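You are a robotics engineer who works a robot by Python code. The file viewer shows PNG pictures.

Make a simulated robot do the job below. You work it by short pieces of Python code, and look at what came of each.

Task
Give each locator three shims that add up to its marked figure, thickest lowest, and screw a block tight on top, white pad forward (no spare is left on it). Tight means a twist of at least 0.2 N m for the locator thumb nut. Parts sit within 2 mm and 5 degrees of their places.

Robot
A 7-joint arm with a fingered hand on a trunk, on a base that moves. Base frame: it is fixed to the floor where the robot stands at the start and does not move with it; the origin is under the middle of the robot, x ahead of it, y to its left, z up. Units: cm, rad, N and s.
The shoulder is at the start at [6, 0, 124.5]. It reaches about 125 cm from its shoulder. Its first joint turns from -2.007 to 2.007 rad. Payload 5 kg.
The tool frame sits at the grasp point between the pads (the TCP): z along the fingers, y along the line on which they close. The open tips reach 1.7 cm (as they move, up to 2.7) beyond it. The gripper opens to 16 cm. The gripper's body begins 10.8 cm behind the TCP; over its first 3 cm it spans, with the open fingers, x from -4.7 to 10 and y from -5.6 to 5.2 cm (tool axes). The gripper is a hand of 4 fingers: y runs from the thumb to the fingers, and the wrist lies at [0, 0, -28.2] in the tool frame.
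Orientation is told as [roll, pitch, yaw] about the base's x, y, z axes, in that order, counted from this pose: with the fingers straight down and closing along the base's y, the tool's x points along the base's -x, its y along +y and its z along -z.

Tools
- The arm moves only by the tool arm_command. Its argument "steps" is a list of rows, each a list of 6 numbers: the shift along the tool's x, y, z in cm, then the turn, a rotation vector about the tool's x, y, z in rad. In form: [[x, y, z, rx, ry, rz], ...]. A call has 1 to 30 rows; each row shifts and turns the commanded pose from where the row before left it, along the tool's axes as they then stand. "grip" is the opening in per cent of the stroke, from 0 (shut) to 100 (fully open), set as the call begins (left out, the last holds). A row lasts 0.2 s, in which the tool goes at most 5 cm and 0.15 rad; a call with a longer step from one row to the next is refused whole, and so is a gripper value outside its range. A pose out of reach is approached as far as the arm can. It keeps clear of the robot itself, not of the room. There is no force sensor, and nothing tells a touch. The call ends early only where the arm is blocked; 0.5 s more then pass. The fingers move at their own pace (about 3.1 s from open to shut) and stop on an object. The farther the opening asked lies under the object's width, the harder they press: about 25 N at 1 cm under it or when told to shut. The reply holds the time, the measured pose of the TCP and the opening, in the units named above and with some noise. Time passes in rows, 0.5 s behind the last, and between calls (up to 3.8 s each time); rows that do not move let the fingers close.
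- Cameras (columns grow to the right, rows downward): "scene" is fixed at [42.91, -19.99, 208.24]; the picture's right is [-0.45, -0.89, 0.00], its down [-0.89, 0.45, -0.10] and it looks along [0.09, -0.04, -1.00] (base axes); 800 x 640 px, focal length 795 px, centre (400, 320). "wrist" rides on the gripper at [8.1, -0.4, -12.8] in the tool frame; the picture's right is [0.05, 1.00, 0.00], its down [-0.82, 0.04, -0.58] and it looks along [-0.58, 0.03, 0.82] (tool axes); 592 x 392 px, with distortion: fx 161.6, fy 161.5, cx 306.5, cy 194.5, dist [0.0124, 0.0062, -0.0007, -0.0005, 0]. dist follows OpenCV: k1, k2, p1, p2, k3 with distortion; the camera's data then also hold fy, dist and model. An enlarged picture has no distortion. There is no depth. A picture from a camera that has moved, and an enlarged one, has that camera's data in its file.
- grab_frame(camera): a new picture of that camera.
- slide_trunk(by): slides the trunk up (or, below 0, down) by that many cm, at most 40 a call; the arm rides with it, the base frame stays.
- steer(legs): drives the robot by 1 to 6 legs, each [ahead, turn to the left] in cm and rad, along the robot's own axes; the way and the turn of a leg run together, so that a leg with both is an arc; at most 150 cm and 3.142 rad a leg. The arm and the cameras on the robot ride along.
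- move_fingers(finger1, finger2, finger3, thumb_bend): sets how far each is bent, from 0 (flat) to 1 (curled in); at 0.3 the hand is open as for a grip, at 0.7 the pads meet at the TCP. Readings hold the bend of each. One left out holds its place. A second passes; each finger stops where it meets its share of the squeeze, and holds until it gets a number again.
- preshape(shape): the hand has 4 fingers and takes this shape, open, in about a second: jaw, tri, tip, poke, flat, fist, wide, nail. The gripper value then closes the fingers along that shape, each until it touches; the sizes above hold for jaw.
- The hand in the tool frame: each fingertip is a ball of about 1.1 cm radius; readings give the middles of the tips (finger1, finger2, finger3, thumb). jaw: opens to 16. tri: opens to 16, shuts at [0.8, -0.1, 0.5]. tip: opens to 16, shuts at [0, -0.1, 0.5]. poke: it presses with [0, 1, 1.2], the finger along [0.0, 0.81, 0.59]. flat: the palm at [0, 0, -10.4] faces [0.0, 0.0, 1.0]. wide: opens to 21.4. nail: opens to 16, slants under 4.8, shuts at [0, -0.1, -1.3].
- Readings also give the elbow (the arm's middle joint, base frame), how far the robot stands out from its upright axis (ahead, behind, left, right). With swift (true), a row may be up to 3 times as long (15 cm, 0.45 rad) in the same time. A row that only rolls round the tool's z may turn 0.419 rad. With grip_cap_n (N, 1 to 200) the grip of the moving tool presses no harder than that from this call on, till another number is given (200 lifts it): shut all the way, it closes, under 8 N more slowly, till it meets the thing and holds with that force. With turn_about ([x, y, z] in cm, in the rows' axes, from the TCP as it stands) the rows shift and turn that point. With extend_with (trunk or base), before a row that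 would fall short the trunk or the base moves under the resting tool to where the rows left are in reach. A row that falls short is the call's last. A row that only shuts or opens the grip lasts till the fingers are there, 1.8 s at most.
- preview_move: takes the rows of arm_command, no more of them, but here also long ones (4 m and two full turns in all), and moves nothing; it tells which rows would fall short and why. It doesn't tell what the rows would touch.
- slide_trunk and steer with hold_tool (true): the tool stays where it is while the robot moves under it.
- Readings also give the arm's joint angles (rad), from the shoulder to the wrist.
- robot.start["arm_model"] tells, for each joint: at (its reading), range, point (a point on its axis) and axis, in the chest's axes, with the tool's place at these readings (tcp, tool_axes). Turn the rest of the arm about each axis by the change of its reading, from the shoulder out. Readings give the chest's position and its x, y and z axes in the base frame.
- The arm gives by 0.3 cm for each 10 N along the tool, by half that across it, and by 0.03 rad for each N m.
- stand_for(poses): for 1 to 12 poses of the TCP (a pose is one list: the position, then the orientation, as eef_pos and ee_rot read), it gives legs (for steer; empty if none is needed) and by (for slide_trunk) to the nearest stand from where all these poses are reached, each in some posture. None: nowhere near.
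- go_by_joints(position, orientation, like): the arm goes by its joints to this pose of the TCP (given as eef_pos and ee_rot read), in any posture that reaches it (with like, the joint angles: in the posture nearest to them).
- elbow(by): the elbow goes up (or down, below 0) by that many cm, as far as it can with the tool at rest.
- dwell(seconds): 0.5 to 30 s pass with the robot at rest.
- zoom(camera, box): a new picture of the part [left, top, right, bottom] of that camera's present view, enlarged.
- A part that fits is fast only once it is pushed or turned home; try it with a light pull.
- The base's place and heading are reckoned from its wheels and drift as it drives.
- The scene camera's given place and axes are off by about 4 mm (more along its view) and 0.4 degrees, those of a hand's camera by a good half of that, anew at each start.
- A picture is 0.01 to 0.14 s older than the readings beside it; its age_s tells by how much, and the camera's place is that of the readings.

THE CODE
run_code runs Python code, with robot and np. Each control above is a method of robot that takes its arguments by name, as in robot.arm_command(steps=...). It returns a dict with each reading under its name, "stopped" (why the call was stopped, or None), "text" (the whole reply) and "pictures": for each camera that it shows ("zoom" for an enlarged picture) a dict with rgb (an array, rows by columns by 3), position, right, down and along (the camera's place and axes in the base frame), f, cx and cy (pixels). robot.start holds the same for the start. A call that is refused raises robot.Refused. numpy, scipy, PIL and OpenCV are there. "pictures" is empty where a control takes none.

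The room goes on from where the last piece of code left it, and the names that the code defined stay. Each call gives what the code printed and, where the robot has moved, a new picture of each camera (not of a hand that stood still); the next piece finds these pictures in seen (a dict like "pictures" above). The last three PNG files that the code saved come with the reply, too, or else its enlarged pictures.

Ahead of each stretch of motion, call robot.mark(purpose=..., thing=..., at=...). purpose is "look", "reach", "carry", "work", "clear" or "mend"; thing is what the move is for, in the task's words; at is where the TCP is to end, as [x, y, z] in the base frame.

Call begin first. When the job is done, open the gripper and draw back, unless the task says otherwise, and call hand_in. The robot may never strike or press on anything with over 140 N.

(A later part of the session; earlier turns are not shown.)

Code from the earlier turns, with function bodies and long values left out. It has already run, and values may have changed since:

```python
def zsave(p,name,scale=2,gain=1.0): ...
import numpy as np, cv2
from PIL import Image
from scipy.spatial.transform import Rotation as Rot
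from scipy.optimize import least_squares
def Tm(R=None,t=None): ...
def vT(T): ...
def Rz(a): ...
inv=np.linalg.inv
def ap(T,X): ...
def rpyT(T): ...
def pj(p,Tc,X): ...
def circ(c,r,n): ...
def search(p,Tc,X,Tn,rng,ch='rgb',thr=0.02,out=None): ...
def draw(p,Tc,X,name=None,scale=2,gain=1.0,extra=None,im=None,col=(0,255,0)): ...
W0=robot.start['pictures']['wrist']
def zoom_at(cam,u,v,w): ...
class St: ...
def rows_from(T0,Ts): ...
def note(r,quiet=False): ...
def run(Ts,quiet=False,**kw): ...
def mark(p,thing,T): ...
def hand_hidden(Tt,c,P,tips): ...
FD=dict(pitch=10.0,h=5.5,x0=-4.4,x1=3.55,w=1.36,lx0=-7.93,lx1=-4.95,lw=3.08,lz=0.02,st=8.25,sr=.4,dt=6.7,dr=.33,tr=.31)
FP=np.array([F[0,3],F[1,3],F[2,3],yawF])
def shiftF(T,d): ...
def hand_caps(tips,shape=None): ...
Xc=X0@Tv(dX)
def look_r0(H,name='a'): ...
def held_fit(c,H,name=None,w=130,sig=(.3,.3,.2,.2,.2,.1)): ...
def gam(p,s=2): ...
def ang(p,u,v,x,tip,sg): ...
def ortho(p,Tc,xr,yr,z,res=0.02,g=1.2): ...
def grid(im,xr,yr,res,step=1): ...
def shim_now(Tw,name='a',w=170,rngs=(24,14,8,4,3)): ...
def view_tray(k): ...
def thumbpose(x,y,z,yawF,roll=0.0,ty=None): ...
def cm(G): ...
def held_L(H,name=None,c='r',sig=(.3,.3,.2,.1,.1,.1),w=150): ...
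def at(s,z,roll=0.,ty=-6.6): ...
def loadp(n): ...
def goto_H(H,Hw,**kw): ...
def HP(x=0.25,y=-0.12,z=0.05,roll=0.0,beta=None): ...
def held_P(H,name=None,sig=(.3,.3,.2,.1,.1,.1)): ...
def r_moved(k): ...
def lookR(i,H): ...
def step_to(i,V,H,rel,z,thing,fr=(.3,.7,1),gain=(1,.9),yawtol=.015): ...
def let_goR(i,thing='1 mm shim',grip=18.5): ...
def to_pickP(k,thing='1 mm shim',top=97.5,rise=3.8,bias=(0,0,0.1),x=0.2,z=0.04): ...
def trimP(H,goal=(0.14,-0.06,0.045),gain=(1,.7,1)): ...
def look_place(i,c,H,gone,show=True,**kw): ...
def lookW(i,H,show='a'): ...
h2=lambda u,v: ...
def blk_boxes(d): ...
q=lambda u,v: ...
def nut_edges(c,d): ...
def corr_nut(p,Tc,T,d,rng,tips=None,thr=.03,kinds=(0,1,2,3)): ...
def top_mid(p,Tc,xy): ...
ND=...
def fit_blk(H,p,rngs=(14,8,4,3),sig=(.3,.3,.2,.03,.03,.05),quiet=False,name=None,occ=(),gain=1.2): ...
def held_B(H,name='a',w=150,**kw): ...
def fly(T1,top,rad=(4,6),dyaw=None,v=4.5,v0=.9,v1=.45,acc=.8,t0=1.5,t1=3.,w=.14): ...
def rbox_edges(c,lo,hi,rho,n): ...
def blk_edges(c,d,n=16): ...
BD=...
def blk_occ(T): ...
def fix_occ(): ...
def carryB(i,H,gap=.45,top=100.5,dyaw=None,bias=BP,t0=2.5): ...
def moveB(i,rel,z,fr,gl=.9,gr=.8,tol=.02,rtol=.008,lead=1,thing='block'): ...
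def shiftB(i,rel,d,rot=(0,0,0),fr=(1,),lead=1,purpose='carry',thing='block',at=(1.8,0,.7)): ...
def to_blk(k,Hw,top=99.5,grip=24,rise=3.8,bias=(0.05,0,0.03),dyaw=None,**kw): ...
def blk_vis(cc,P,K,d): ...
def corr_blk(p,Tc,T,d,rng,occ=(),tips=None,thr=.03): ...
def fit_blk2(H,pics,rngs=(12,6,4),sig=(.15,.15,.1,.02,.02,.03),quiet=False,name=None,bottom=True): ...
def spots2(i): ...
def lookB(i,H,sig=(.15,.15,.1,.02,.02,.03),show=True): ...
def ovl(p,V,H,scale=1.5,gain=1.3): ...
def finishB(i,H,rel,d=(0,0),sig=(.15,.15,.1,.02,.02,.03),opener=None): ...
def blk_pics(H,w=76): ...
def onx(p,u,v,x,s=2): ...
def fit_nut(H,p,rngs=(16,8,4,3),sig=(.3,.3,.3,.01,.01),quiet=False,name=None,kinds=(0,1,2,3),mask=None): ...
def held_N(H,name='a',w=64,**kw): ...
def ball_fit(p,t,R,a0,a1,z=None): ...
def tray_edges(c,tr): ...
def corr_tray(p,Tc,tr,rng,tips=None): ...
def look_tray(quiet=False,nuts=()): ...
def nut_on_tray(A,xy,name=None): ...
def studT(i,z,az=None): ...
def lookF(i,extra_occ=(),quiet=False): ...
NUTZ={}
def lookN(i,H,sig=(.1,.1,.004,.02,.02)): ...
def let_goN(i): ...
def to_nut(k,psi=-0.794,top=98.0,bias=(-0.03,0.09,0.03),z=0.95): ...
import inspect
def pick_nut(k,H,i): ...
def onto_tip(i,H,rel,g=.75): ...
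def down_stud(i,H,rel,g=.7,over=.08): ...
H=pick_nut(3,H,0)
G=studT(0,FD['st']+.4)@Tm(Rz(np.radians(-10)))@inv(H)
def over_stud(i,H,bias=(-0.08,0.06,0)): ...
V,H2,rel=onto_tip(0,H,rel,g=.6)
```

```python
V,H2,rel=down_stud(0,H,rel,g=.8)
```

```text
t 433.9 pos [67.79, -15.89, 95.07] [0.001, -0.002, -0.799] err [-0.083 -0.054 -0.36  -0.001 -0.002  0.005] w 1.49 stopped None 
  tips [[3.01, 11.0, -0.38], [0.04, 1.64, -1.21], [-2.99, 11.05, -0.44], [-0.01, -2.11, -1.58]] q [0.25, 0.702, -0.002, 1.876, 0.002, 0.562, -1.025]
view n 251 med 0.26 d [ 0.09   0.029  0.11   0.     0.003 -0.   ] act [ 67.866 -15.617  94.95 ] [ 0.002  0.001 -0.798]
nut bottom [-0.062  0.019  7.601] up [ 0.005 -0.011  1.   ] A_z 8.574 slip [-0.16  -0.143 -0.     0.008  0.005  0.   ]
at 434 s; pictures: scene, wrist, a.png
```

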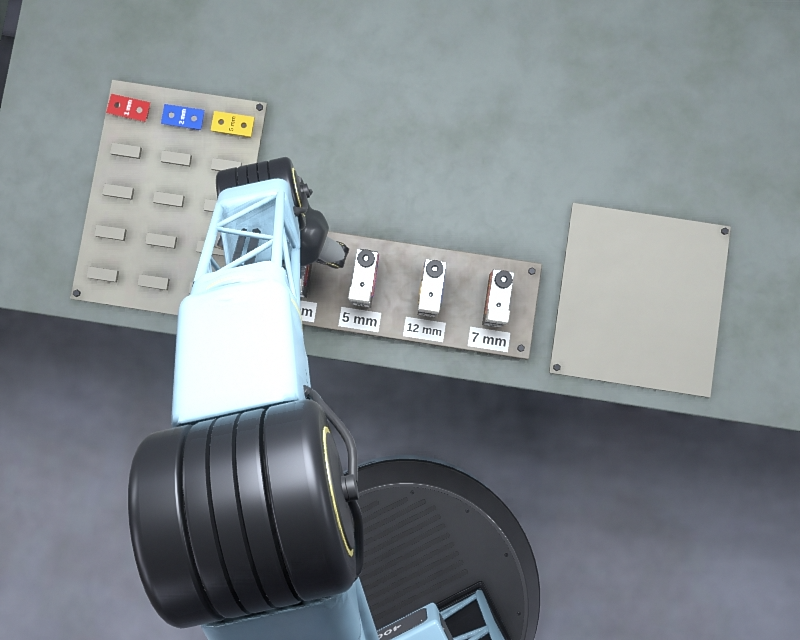

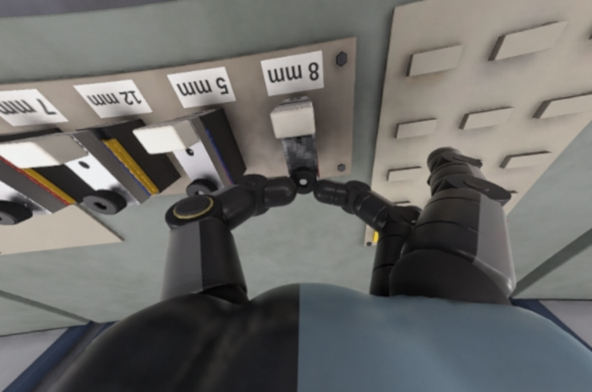

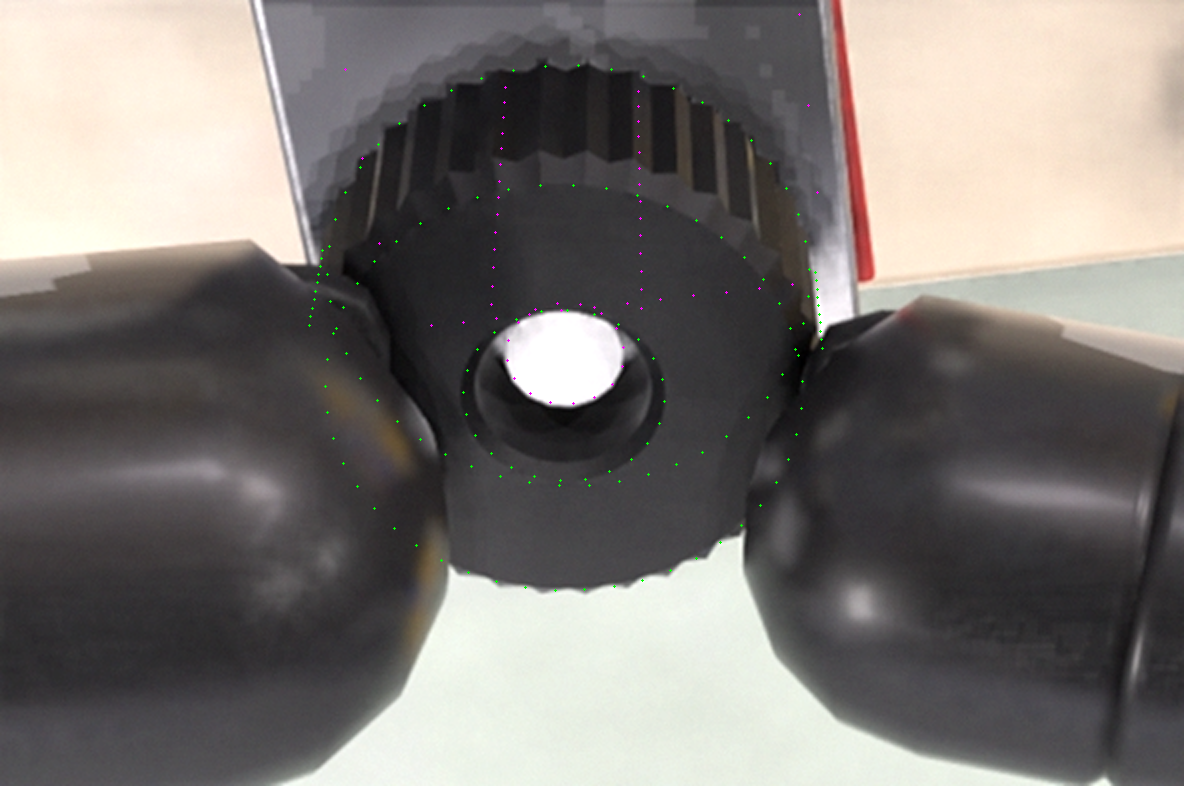

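```python
C0=St.C.copy()
Ts=[Tm(t=[0,0,z])@C0 for z in (0.2,0.35,0.8,1.7,2.6,3.2,3.4)]
mark('clear','thumb nut',Ts[-1]); run(Ts,grip=21,grip_cap_n=200); NUTZ[0]=7.47
V=lookF(0); print('A_z',V['A'][2,3]-FP[2])
Hs=inv(V['A'])@studT(0,7.47)@Tm(Rz(rpyT(V['A'])[2]-FP[3]));H2=held_N(Hs,name='c',sig=(.2,.2,.004,.05,.05),quiet=True)
rel=inv(studT(0,0))@V['A']@H2;print('left at',rel[:3,3].round(3),rel[:3,2].round(3))
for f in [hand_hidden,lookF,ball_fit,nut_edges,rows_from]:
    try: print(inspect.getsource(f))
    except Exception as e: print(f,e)
print(ND,FD,BD)
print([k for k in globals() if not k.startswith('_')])
```

```text
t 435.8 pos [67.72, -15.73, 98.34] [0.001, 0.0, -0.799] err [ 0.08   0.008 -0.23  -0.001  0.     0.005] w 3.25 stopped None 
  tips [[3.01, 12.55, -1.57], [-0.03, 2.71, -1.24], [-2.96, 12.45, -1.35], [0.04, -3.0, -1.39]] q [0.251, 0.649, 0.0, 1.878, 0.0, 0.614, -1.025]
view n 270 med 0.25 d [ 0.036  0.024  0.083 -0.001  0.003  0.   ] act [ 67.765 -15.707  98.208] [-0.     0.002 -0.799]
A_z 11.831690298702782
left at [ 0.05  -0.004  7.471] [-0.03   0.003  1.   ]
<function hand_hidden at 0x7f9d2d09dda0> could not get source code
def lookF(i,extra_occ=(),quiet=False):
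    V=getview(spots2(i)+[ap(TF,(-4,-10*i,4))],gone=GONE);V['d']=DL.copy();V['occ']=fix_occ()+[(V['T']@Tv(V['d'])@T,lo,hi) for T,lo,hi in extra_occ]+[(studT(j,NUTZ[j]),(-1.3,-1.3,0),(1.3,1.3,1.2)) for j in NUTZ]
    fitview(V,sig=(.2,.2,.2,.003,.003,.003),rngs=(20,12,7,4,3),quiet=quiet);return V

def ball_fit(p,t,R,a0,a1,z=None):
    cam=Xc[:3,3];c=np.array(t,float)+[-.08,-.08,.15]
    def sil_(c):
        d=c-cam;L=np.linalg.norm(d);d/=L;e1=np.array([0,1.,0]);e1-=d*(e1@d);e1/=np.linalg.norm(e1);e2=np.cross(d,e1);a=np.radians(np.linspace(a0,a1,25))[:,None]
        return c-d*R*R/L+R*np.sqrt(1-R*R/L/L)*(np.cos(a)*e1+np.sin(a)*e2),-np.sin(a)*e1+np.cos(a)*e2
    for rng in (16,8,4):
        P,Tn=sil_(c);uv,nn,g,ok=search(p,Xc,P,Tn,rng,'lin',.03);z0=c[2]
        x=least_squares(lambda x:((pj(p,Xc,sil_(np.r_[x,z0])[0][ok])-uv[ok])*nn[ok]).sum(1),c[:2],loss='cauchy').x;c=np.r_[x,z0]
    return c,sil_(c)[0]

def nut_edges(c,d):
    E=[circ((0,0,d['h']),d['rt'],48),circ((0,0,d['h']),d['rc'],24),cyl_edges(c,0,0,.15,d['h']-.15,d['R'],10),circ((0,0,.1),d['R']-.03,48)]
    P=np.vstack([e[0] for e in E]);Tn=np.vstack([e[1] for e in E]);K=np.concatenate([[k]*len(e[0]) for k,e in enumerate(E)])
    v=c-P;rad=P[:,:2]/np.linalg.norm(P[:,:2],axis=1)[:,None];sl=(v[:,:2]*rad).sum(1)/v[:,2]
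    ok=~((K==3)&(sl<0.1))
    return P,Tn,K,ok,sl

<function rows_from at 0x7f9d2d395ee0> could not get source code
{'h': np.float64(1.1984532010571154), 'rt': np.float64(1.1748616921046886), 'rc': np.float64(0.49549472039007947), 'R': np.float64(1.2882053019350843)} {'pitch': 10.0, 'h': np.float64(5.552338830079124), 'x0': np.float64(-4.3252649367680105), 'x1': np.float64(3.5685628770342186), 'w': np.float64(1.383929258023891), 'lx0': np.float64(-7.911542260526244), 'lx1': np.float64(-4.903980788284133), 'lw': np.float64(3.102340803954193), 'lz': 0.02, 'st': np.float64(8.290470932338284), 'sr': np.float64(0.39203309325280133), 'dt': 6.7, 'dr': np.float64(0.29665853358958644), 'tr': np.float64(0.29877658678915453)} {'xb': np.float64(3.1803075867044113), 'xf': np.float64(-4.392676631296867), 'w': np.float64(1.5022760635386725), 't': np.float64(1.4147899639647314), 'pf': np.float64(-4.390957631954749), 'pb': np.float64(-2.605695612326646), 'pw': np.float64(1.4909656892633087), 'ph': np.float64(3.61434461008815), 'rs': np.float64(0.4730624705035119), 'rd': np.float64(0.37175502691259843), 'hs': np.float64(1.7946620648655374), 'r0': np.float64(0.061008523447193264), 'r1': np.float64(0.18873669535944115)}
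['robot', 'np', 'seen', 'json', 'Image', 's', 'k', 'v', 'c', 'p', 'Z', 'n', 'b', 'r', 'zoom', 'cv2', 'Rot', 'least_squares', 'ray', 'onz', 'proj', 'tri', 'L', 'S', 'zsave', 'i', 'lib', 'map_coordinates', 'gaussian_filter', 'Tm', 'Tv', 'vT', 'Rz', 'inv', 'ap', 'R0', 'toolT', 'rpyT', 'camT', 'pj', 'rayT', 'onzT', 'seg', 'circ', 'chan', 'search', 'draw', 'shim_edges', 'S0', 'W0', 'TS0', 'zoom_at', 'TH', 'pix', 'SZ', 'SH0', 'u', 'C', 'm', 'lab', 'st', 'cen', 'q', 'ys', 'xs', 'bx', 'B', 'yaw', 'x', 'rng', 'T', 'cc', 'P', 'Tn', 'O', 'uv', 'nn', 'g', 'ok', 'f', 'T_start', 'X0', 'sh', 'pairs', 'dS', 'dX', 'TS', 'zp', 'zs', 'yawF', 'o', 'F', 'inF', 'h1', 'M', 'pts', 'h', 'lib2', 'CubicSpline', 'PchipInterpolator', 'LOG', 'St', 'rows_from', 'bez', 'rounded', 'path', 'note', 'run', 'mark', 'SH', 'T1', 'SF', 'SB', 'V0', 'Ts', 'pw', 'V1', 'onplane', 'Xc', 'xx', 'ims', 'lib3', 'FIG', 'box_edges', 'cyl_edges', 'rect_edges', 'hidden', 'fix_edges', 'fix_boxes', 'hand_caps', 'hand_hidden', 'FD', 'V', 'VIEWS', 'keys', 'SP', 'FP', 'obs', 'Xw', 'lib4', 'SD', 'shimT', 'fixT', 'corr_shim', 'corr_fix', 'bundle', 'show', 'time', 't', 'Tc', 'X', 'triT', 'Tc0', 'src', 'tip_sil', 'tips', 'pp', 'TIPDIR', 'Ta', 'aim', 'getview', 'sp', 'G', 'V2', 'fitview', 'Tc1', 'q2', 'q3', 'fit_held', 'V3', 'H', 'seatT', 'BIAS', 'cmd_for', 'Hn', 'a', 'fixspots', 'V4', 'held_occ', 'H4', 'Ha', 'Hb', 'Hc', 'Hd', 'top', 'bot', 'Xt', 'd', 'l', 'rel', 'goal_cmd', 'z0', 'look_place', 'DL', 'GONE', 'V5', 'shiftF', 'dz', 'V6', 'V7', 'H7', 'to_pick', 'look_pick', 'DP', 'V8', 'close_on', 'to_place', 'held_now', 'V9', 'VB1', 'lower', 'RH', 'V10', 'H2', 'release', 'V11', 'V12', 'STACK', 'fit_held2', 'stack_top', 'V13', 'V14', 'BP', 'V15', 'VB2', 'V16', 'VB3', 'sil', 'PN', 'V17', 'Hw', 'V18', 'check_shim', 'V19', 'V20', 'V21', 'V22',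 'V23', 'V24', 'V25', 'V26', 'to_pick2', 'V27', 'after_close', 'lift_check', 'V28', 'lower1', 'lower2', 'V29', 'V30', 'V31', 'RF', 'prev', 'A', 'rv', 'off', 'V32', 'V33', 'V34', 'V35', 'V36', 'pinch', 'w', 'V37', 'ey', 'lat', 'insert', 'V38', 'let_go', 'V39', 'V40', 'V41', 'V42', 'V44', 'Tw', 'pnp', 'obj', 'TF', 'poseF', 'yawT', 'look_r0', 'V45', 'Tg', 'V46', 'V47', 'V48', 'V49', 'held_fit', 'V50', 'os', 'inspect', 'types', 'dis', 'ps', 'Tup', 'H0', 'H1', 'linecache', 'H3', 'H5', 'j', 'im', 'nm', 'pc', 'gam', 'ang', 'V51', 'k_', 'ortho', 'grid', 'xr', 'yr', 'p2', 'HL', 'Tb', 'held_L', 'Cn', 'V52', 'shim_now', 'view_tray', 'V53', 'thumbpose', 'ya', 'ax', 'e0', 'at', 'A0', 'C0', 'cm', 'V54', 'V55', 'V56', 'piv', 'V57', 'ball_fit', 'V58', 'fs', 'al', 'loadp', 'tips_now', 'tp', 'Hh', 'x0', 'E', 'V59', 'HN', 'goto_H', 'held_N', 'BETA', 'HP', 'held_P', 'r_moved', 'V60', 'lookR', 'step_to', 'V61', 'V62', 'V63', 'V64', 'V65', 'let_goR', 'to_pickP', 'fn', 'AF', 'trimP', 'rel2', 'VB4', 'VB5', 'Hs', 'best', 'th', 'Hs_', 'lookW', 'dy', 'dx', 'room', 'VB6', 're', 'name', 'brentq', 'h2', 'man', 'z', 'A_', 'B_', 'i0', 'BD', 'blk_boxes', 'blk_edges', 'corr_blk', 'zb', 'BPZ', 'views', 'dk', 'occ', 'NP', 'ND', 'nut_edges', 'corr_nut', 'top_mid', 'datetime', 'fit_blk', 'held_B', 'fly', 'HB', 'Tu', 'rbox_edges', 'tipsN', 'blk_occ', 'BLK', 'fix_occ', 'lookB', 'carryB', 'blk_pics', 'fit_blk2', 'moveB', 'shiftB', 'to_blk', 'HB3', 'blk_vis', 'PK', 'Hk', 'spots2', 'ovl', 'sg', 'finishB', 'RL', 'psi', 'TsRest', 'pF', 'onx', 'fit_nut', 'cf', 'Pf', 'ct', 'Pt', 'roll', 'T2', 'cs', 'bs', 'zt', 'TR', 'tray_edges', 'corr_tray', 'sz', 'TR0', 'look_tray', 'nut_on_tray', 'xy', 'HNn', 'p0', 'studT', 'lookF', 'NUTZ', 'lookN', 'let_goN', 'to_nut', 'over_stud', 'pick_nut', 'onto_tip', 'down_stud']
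at 436 s; pictures: scene, wrist, c.png
```

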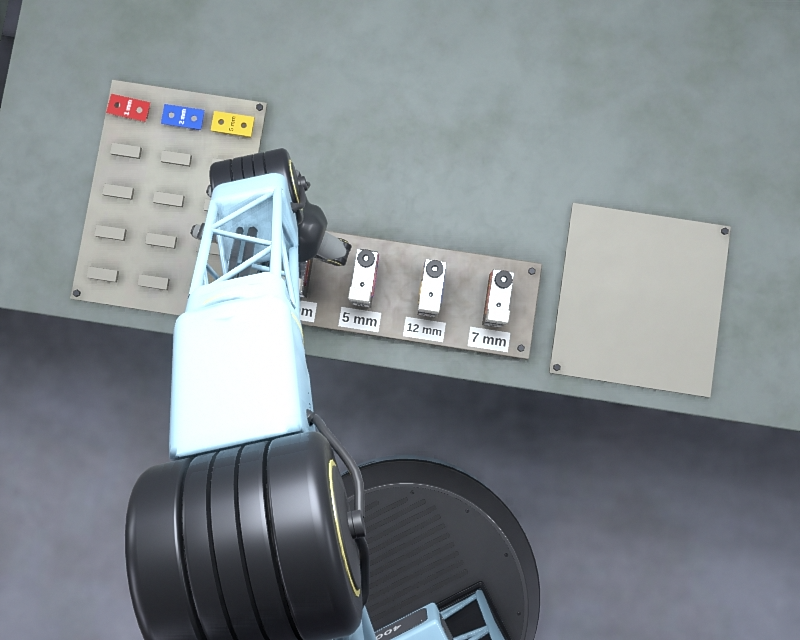

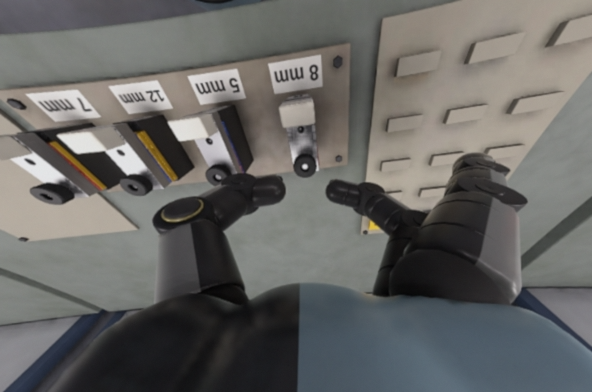

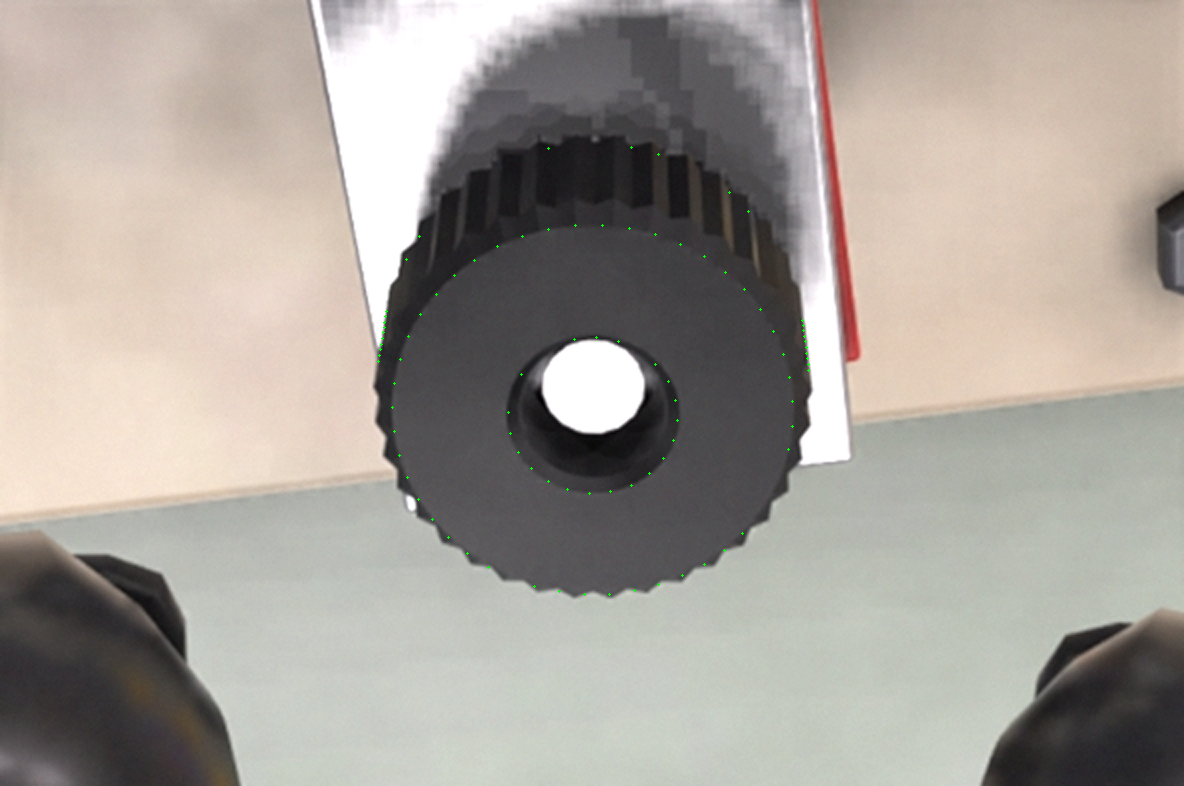

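```python
mark('reach','thumb nut',Tm(t=[0,0,-2.4])@St.C)
r=robot.move_fingers(finger1=0.8,finger2=0.605,finger3=1,thumb_bend=0.605); note(r); print(r['text'])
```

```text
t 437.1 pos [67.71, -15.74, 98.32] [0.001, 0.0, -0.799] err [ 0.08  -0.006 -0.21  -0.001  0.     0.005] w 9.12 stopped None 
  tips [[3.02, 7.73, 1.18], [0.0, 1.9, -0.29], [-3.0, 7.84, 1.14], [0.0, -2.24, -0.61]] q [0.251, 0.649, 0.0, 1.878, 0.0, 0.614, -1.025]
t: 437.1
eef_pos: [67.71, -15.74, 98.32]
ee_rot: [0.001, 0.0, -0.799]
width: 9.12
shape: fingers
bend: [0.35, 0.69, 0.36, 0.61]
fingertips: [[3.02, 7.73, 1.18], [0.0, 1.9, -0.29], [-3.0, 7.84, 1.14], [0.0, -2.24, -0.61]]
joint angles: [0.251, 0.649, 0.0, 1.878, 0.0, 0.614, -1.025]
elbow: [38.96, -8.54, 161.67]
trunk travel left (down, up): [-60.0, 39.0]
robot x, y, heading: [-0.1, 0.13, -0.001]
stands out: [77.1, 31.0, 35.0, 35.0]
chest position: [-0.1, -0.11, 124.55]
chest axes: [[1.0, 0.0, -0.0001], [0.0, 1.0, 0.0], [0.0001, 0.0, 1.0]]
at 437 s; pictures: scene, wrist
```

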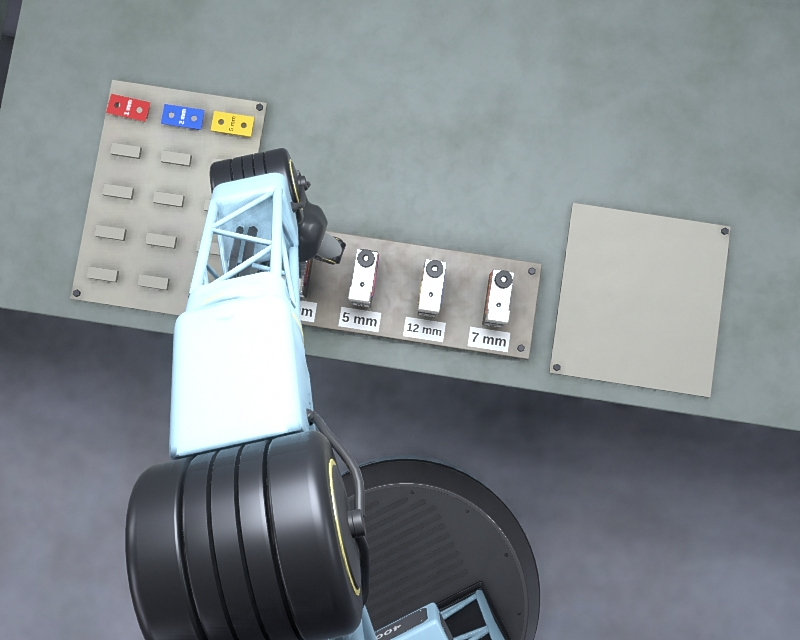

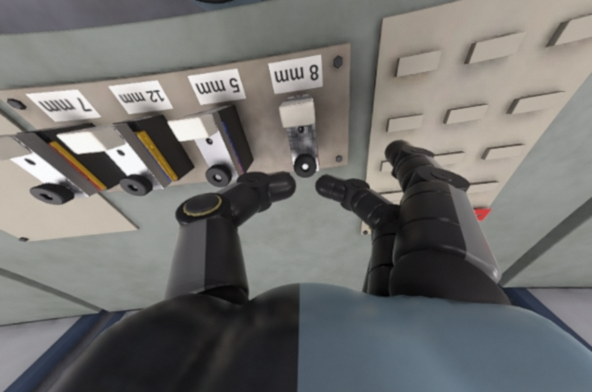

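```python
r=robot.dwell(seconds=2.5); note(r); print(r['bend'])
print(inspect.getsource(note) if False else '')
p=zoom_at('wrist',306,185,150); zsave(p,'a') if False else Image.fromarray(p['rgb']).save('a.png'); print(p['rgb'].shape)
```

```text
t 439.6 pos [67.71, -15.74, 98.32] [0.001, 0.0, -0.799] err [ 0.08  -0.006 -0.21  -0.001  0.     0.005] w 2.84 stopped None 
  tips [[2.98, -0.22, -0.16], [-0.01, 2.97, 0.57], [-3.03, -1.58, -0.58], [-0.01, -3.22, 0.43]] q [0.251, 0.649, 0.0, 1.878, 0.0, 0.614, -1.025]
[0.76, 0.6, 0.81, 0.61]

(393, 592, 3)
at 440 s; pictures: scene, wrist, a.png
```

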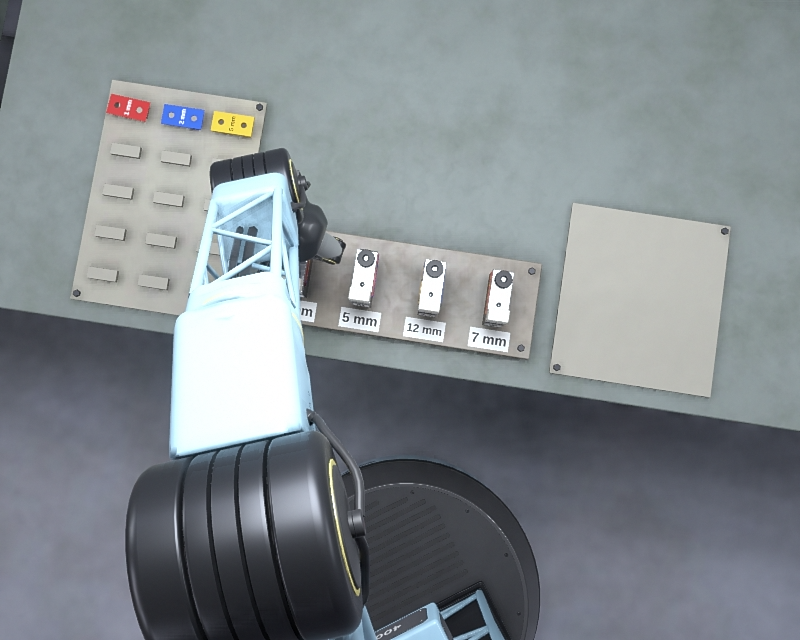

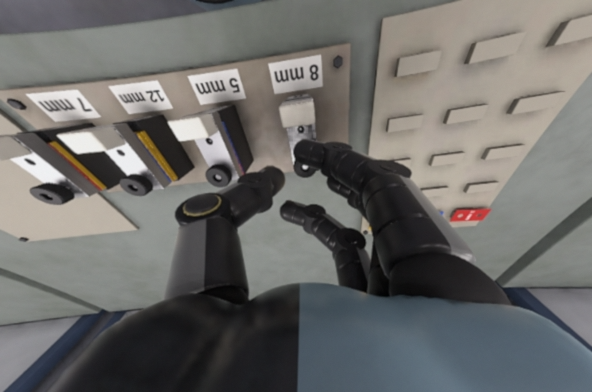

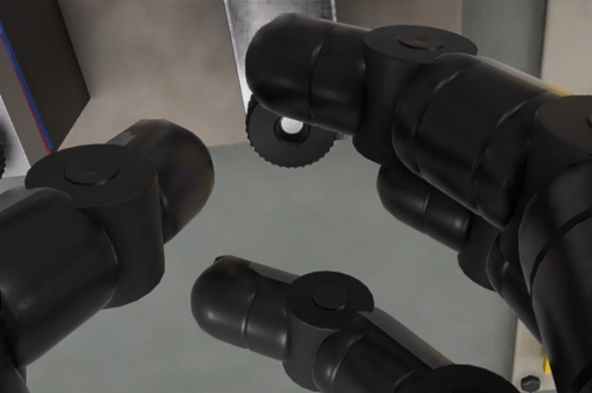

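```python
r=robot.grab_frame(camera='wrist'); print(r['text']); 
Image.fromarray(r['pictures']['wrist']['rgb']).resize((1184,784),Image.BICUBIC).save('a.png')
```

```text
taken
at 440 s; pictures: a.png
```

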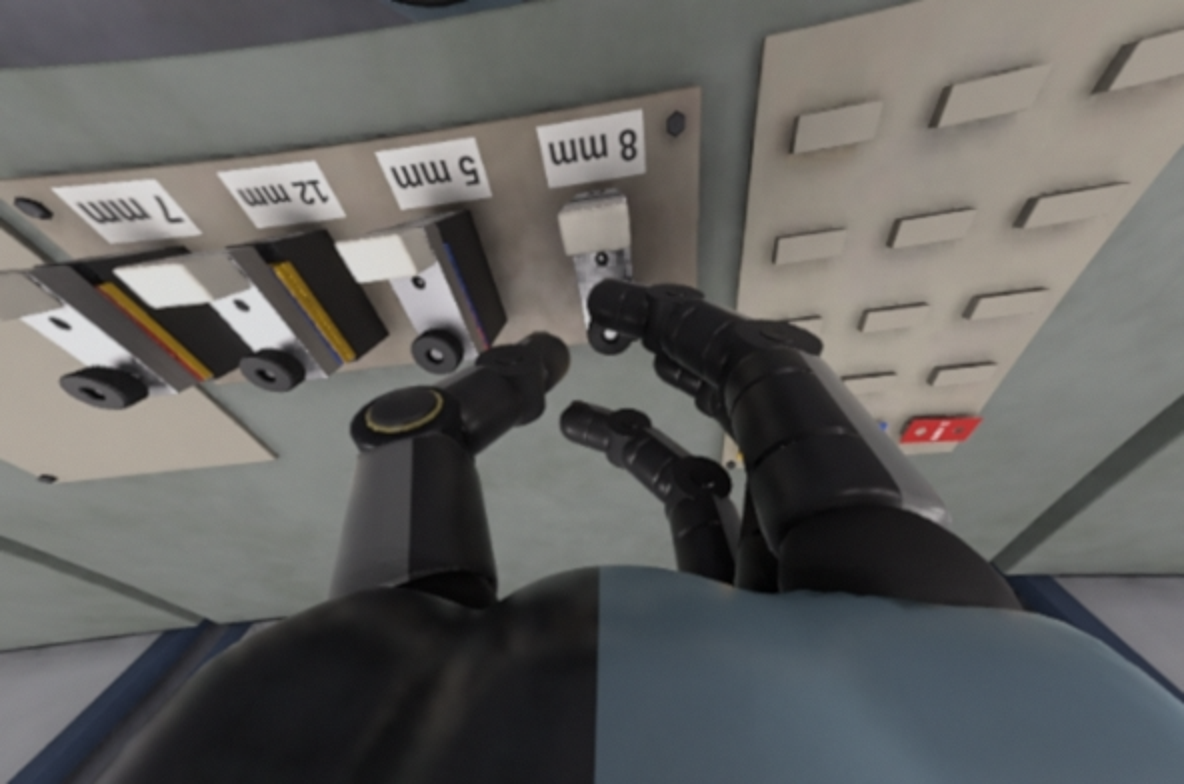

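```python
pa=zoom_at('wrist',262,192,70); pb=zoom_at('wrist',325,215,90)
def gsave(p,n,g=0.5):
    im=(255*(p['rgb']/255.)**g).astype(np.uint8); Image.fromarray(im).resize((im.shape[1]*2,im.shape[0]*2),Image.BICUBIC).save(n+'.png')
gsave(pa,'a'); gsave(pb,'b')
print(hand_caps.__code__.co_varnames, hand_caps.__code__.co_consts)
print(Xc.round(3))
```

```text
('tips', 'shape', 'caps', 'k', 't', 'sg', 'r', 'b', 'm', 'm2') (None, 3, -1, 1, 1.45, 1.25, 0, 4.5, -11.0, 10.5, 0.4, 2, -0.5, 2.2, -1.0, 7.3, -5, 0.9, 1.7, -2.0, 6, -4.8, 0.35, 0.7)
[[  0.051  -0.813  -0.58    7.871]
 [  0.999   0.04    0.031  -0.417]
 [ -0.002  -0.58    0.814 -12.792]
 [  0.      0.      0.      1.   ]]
at 440 s; pictures: a.png, b.png
```

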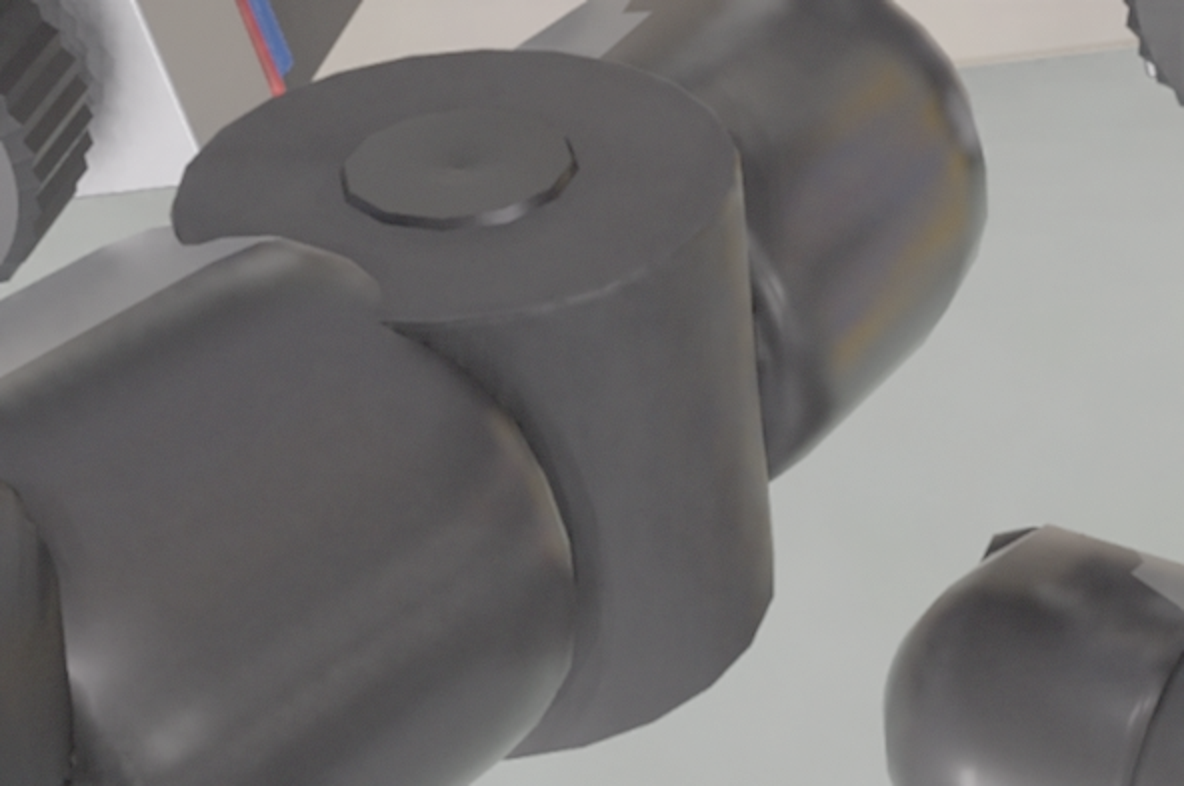

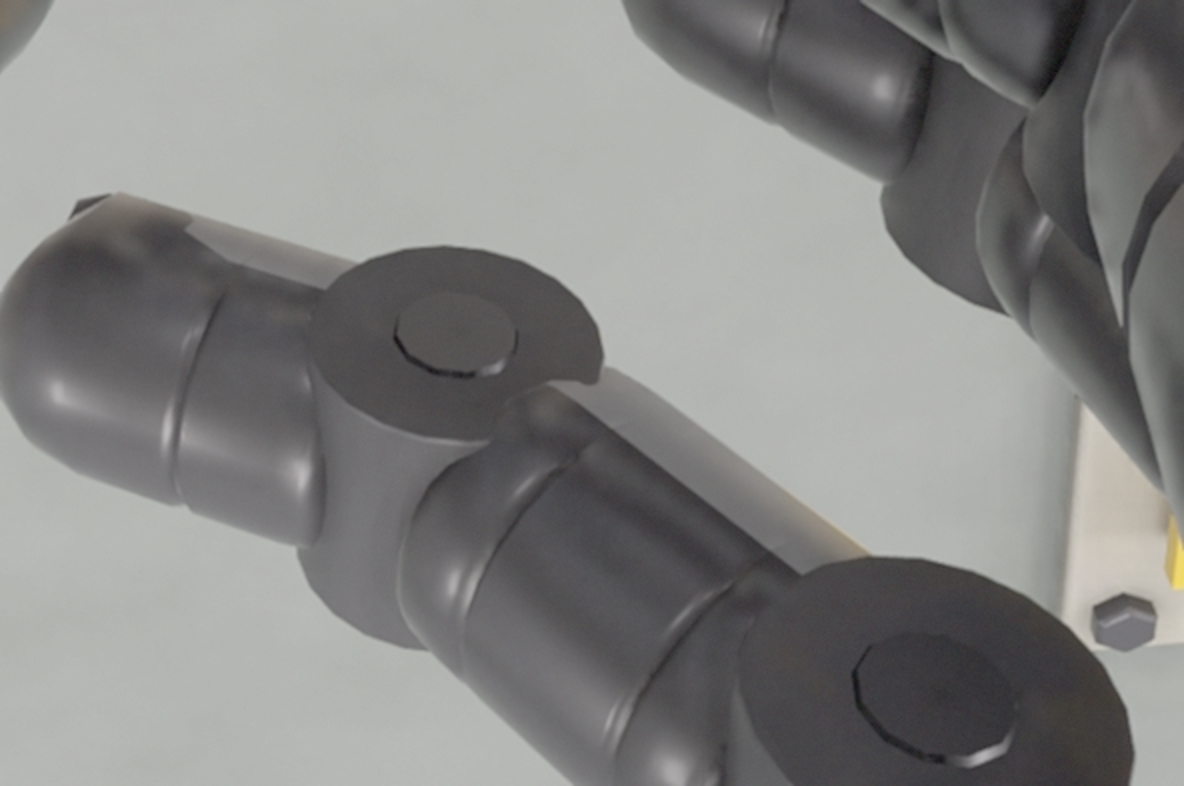

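```python
def bp(p,uv,x):
    uv=np.array(uv,float).reshape(-1,2)/2-0.25
    # use pj numerically
    out=[]
    for q in uv:
        s=least_squares(lambda v:pj(p,Xc,np.array([[x,v[0],v[1]]]))[0]-q,[0,0]).x; out.append(s)
    return np.array(out)
def kn(p,near,far,x0):
    def f(v):
        a=bp(p,near,x0+v[3]);b=bp(p,far,x0-v[3]);return np.linalg.norm(np.vstack([a,b])-v[:2],axis=1)-v[2]
    r=least_squares(f,[*bp(p,near,x0+1.2).mean(0),1.4,1.2]);return r.x.round(3),r.fun.round(3)
print('thumb',kn(pa,[(500,49),(172,215),(742,165),(450,322),(300,88),(640,277)],[(774,595),(750,645),(655,718),(505,757)],-0.06))
print('f3',kn(pb,[(445,246),(310,330),(603,355),(450,440),(540,268),(360,412)],[(298,560),(325,610),(380,640),(420,650)],-3.06))
print('f3 back',bp(pb,[(120,193),(350,260),(80,200),(70,218)],-3.06))
print('thumb back',bp(pa,[(515,48),(590,0)],-0.06))
```

```text
thumb (array([-4.189, -1.601,  1.274,  1.254]), array([ 0.004,  0.009,  0.008, -0.012, -0.01 ,  0.007, -0.003, -0.006, -0.004,  0.007]))
f3 (array([ 0.863, -1.465,  1.039,  1.05 ]), array([-0.009, -0.013,  0.003, -0.005,  0.009,  0.004,  0.007,  0.023, -0.009, -0.009]))
f3 back [[-1.754  1.42 ]
 [ 0.179  0.647]
 [-2.077  1.303]
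 [-2.134  1.055]]
thumb back [[-4.983  2.029]
 [-4.681  2.702]]
at 440 s; pictures: none, as the robot has not moved
```

```python
q_=bp(pb,[(881,200),(889,240),(925,281),(1000,313)],-0.06-1.05)
r_=least_squares(lambda v:np.linalg.norm(q_-v,axis=1)-1.04,[4.5,-1.4]);print(r_.x.round(3),r_.fun.round(3))
tip=np.array([2.97-.08,.57+.15]);d=r_.x-tip;print(np.linalg.norm(d),np.degrees(np.arctan2(d[0],-d[1])))
print(studT(0,0)[:3,3],V['A'][:3,3],St.C[:3,3])
```

```text
[ 4.828 -1.126] [-0.015  0.002  0.027 -0.022]
2.676022226053482 46.39423563528236
[ 67.628 -15.799  86.376] [ 67.765 -15.707  98.208] [ 67.771 -15.793  98.11 ]
at 440 s; pictures: none, as the robot has not moved
```

```python
PAX=np.array([-0.055,-0.04,0])
def axis_off(i,A): 
    q=ap(inv(studT(i,0))@A,PAX); return q
def phi_of(T): return rpyT(T)[2]+np.pi/2-FP[3]
o=axis_off(0,V['A']); print(o.round(3),phi_of(St.C))
d=np.array([-o[0],-o[1],9.33-o[2]]); 
Ts=[shiftF(St.C,[d[0]*min(1,f*2),d[1]*min(1,f*2),d[2]*f]) for f in (.1,.25,.45,.65,.82,.94,1)]
mark('reach','thumb nut',Ts[-1]); run(Ts); print(St.r['bend'])
V=lookF(0); print('axis',axis_off(0,V['A']).round(3))
p=zoom_at('wrist',306,185,110); gsave(p,'a',.6)
```

```text
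[ 0.105  0.105 11.832] 1.3962634473891764
t 441.6 pos [67.49, -15.84, 95.75] [0.001, 0.0, -0.799] err [ 0.078 -0.112 -0.141 -0.001  0.     0.005] w 2.58 stopped None 
  tips [[3.05, -0.89, -0.99], [-0.01, 2.97, 0.57], [-3.02, -2.59, -3.08], [0.0, -3.23, 0.51]] q [0.253, 0.688, 0.002, 1.883, -0.002, 0.571, -1.023]
[0.8, 0.6, 0.91, 0.61]
view n 250 med 0.27 d [ 0.044 -0.036  0.075 -0.001  0.002 -0.001] act [ 67.601 -15.738  95.608] [ 0.     0.003 -0.799]
axis [-0.01  -0.015  9.232]
at 442 s; pictures: scene, wrist, a.png
```

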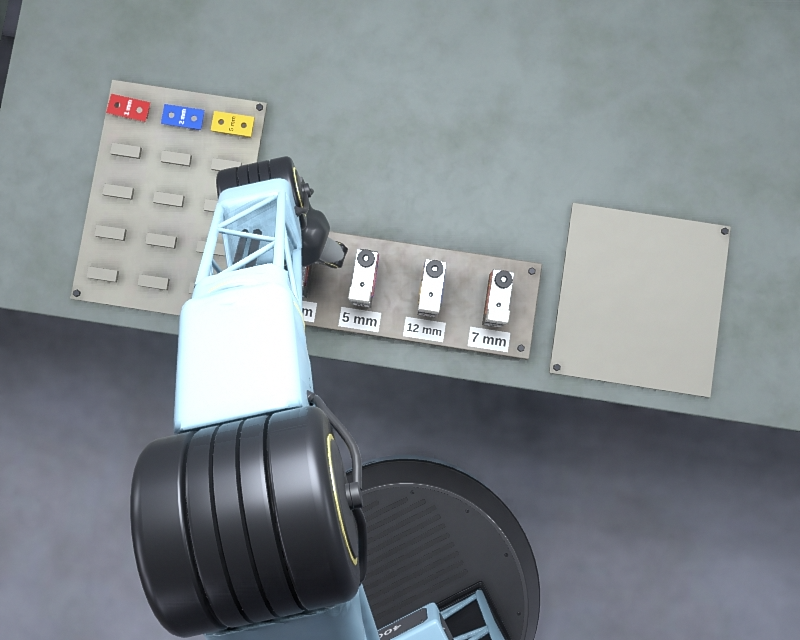

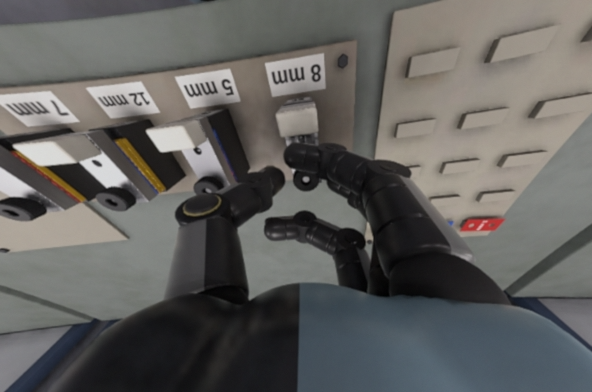

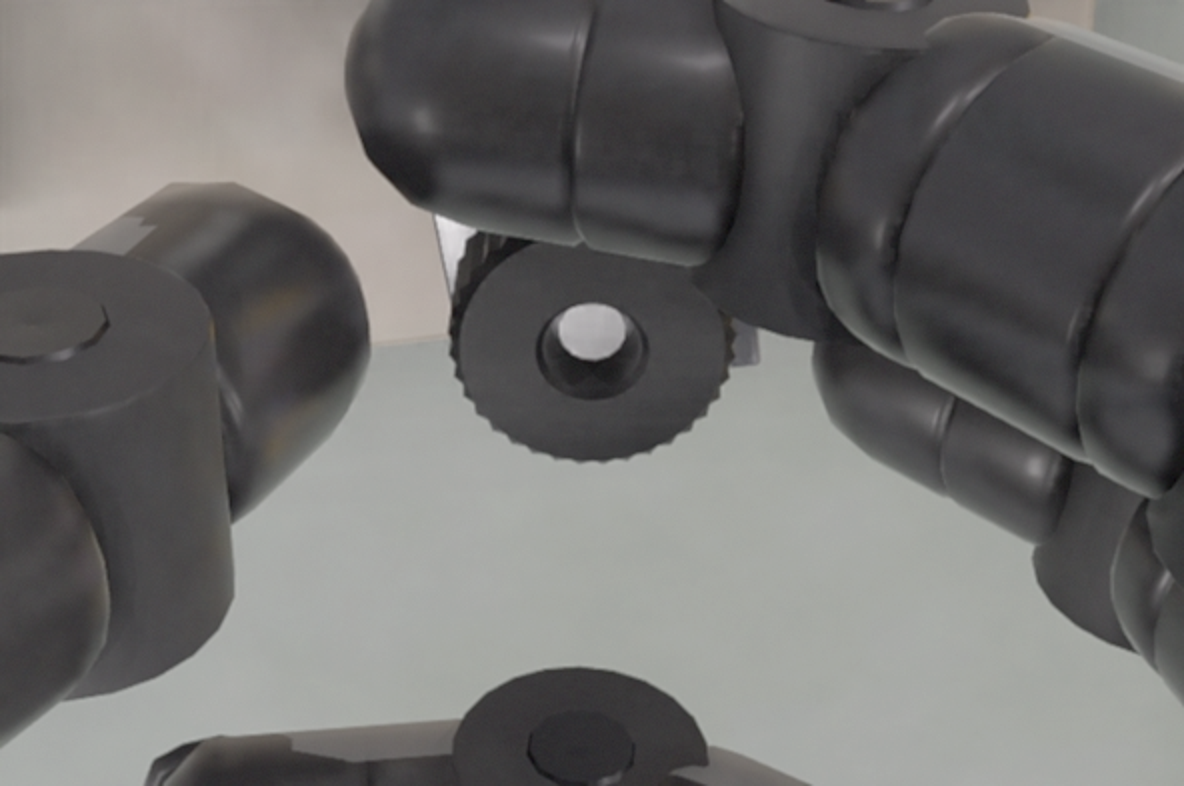

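```python
def rows(steps,quiet=False,**kw):
    r=robot.arm_command(steps=[list(map(float,s)) for s in steps],**kw)
    for s in steps: St.C=St.C@Tm(Rot.from_rotvec(s[3:]).as_matrix(),s[:3])
    note(r); return r
mark('reach','thumb nut',Tm(t=[0,0,.05])@St.C)
rows([[0,0,-0.05,0,0,0]],grip_cap_n=12)
r=robot.move_fingers(finger2=0.7,thumb_bend=0.7); note(r); print(r['bend'])
V=lookF(0); print('axis',axis_off(0,V['A']).round(3))
p=zoom_at('wrist',306,180,64); gsave(p,'a',.6)
```

```text
t 442.3 pos [67.64, -15.96, 95.81] [0.001, 0.0, -0.799] err [-0.113 -0.089 -0.151 -0.001  0.     0.005] w 2.58 stopped None 
  tips [[3.05, -0.89, -0.99], [-0.01, 2.97, 0.57], [-3.0, -2.72, -3.66], [0.0, -3.23, 0.51]] q [0.253, 0.686, 0.002, 1.881, -0.002, 0.572, -1.023]
t 443.7 pos [67.42, -16.07, 95.91] [-0.001, 0.0, -0.801] err [-0.037 -0.323 -0.251  0.001  0.     0.007] w 2.12 stopped None 
  tips [[3.05, -0.89, -0.99], [0.01, 2.4, 0.9], [-2.95, -2.68, -4.49], [0.02, -2.11, 0.53]] q [0.255, 0.686, 0.0, 1.883, -0.003, 0.572, -1.023]
[0.8, 0.62, 0.97, 0.68]
view n 263 med 0.28 d [ 0.081  0.108  0.094 -0.001  0.003  0.   ] act [ 67.455 -15.919  95.725] [-0.002  0.004 -0.8  ]
axis [-0.025 -0.247  9.349]
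at 444 s; pictures: scene, wrist, a.png
```

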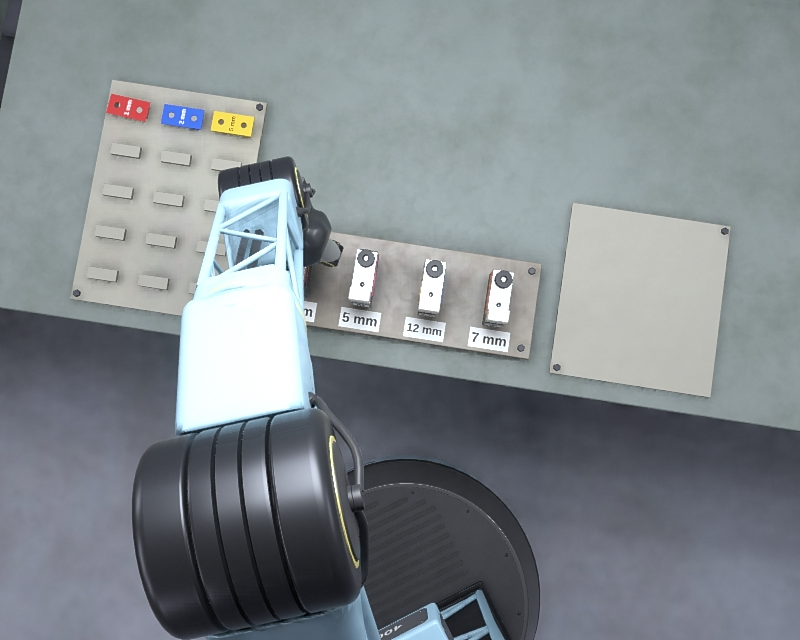

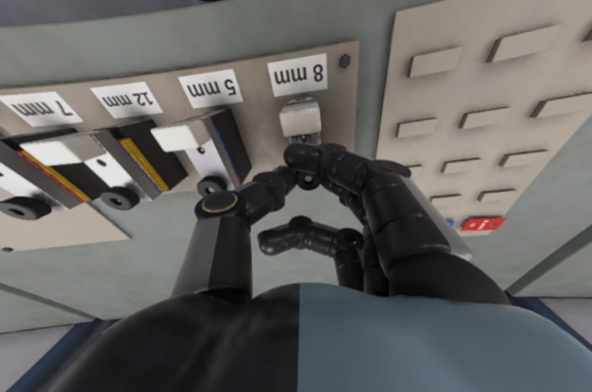

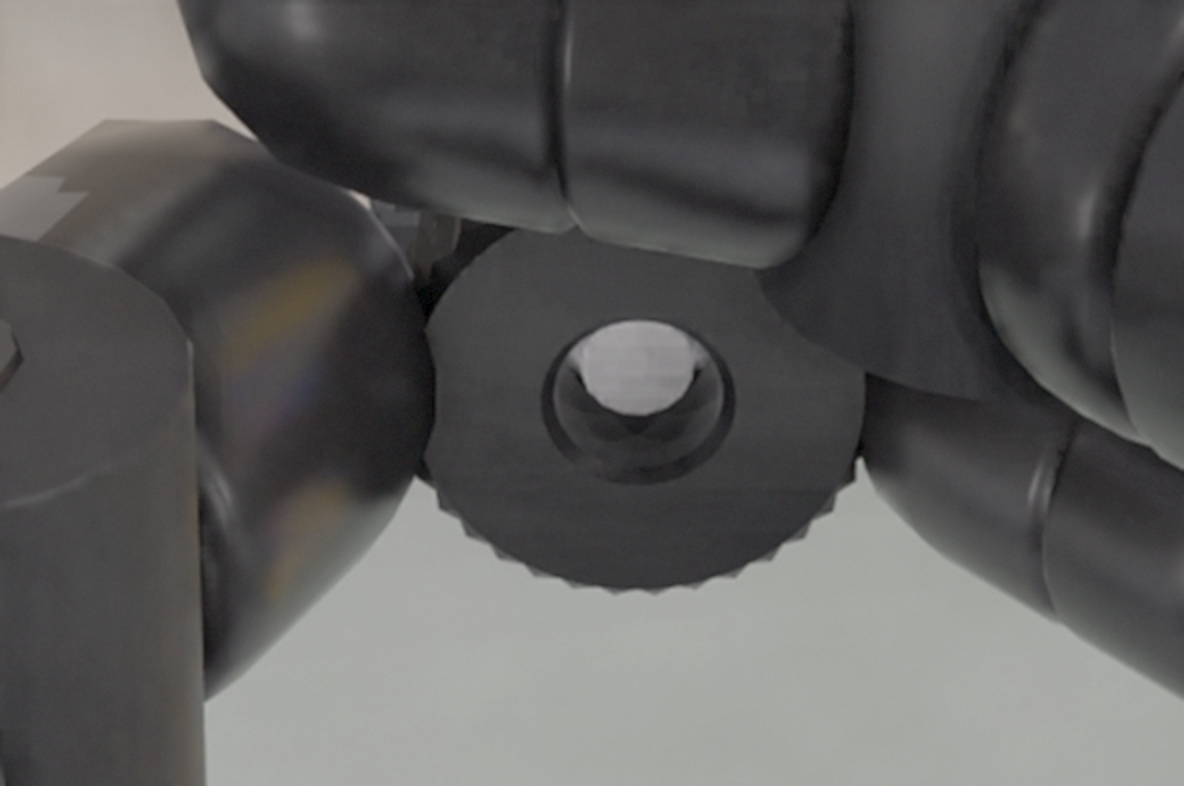

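```python
def nut_h(i,A,z0,name='a',w=48,quiet=False):
    T=inv(A)@studT(i,0); c=pj(W0,Xc,ap(T,[0,0,8.4]))[0]; p=zoom_at('wrist',c[0],c[1],w); St.pn=p
    cam=ap(inv(T),Xc[:3,3]); x=np.array([0,0,z0],float)
    def model(x):
        E=[circ((x[0],x[1],FD['st']),FD['tr'],36),circ((x[0],x[1],x[2]+ND['h']),ND['rc'],36),circ((x[0],x[1],x[2]+ND['h']),ND['rt'],72)]
        P=np.vstack([e[0] for e in E]);Tn=np.vstack([e[1] for e in E]);K=np.concatenate([[k]*len(e[0]) for k,e in enumerate(E)])
        return P,Tn,K
    u=cam[:2]/np.linalg.norm(cam[:2])
    for rng in (14,8,5,3):
        P,Tn,K=model(x); rad=(P[:,:2]-x[:2]);rad/=np.linalg.norm(rad,axis=1)[:,None]; s=rad@u
        uv,nn,g,ok=search(p,Xc,ap(T,P),Tn@T[:3,:3].T,rng,'rgb',.02)
        ok&=np.where(K==0,s<0.45,np.where(K==1,s<0.5,s<-0.45))
        def f(x):
            res=((pj(p,Xc,ap(T,model(x)[0][ok]))-uv[ok])*nn[ok]).sum(1);sc=max(.7,rng/5)
            return np.r_[np.sign(res)*sc*np.sqrt(np.log1p((res/sc)**2)),x[:2]/.2]
        r=least_squares(f,x);x=r.x
    if not quiet: print('nut bottom z %.3f'%x[2],'axis',x[:2].round(3),'n',[int((ok&(K==k)).sum()) for k in range(3)],'med',np.median(abs(r.fun)).round(2))
    if name:
        pp=dict(p);pp['rgb']=(255*(p['rgb']/255.)**.6).astype(np.uint8);draw(pp,Xc,ap(T,model(x)[0][ok]),name,2,1.0)
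    return x[2]
z=nut_h(0,V['A'],7.47)
```

```text
nut bottom z 7.482 axis [ 0.017 -0.001] n [22, 24, 24] med 0.38
at 444 s; pictures: a.png
```

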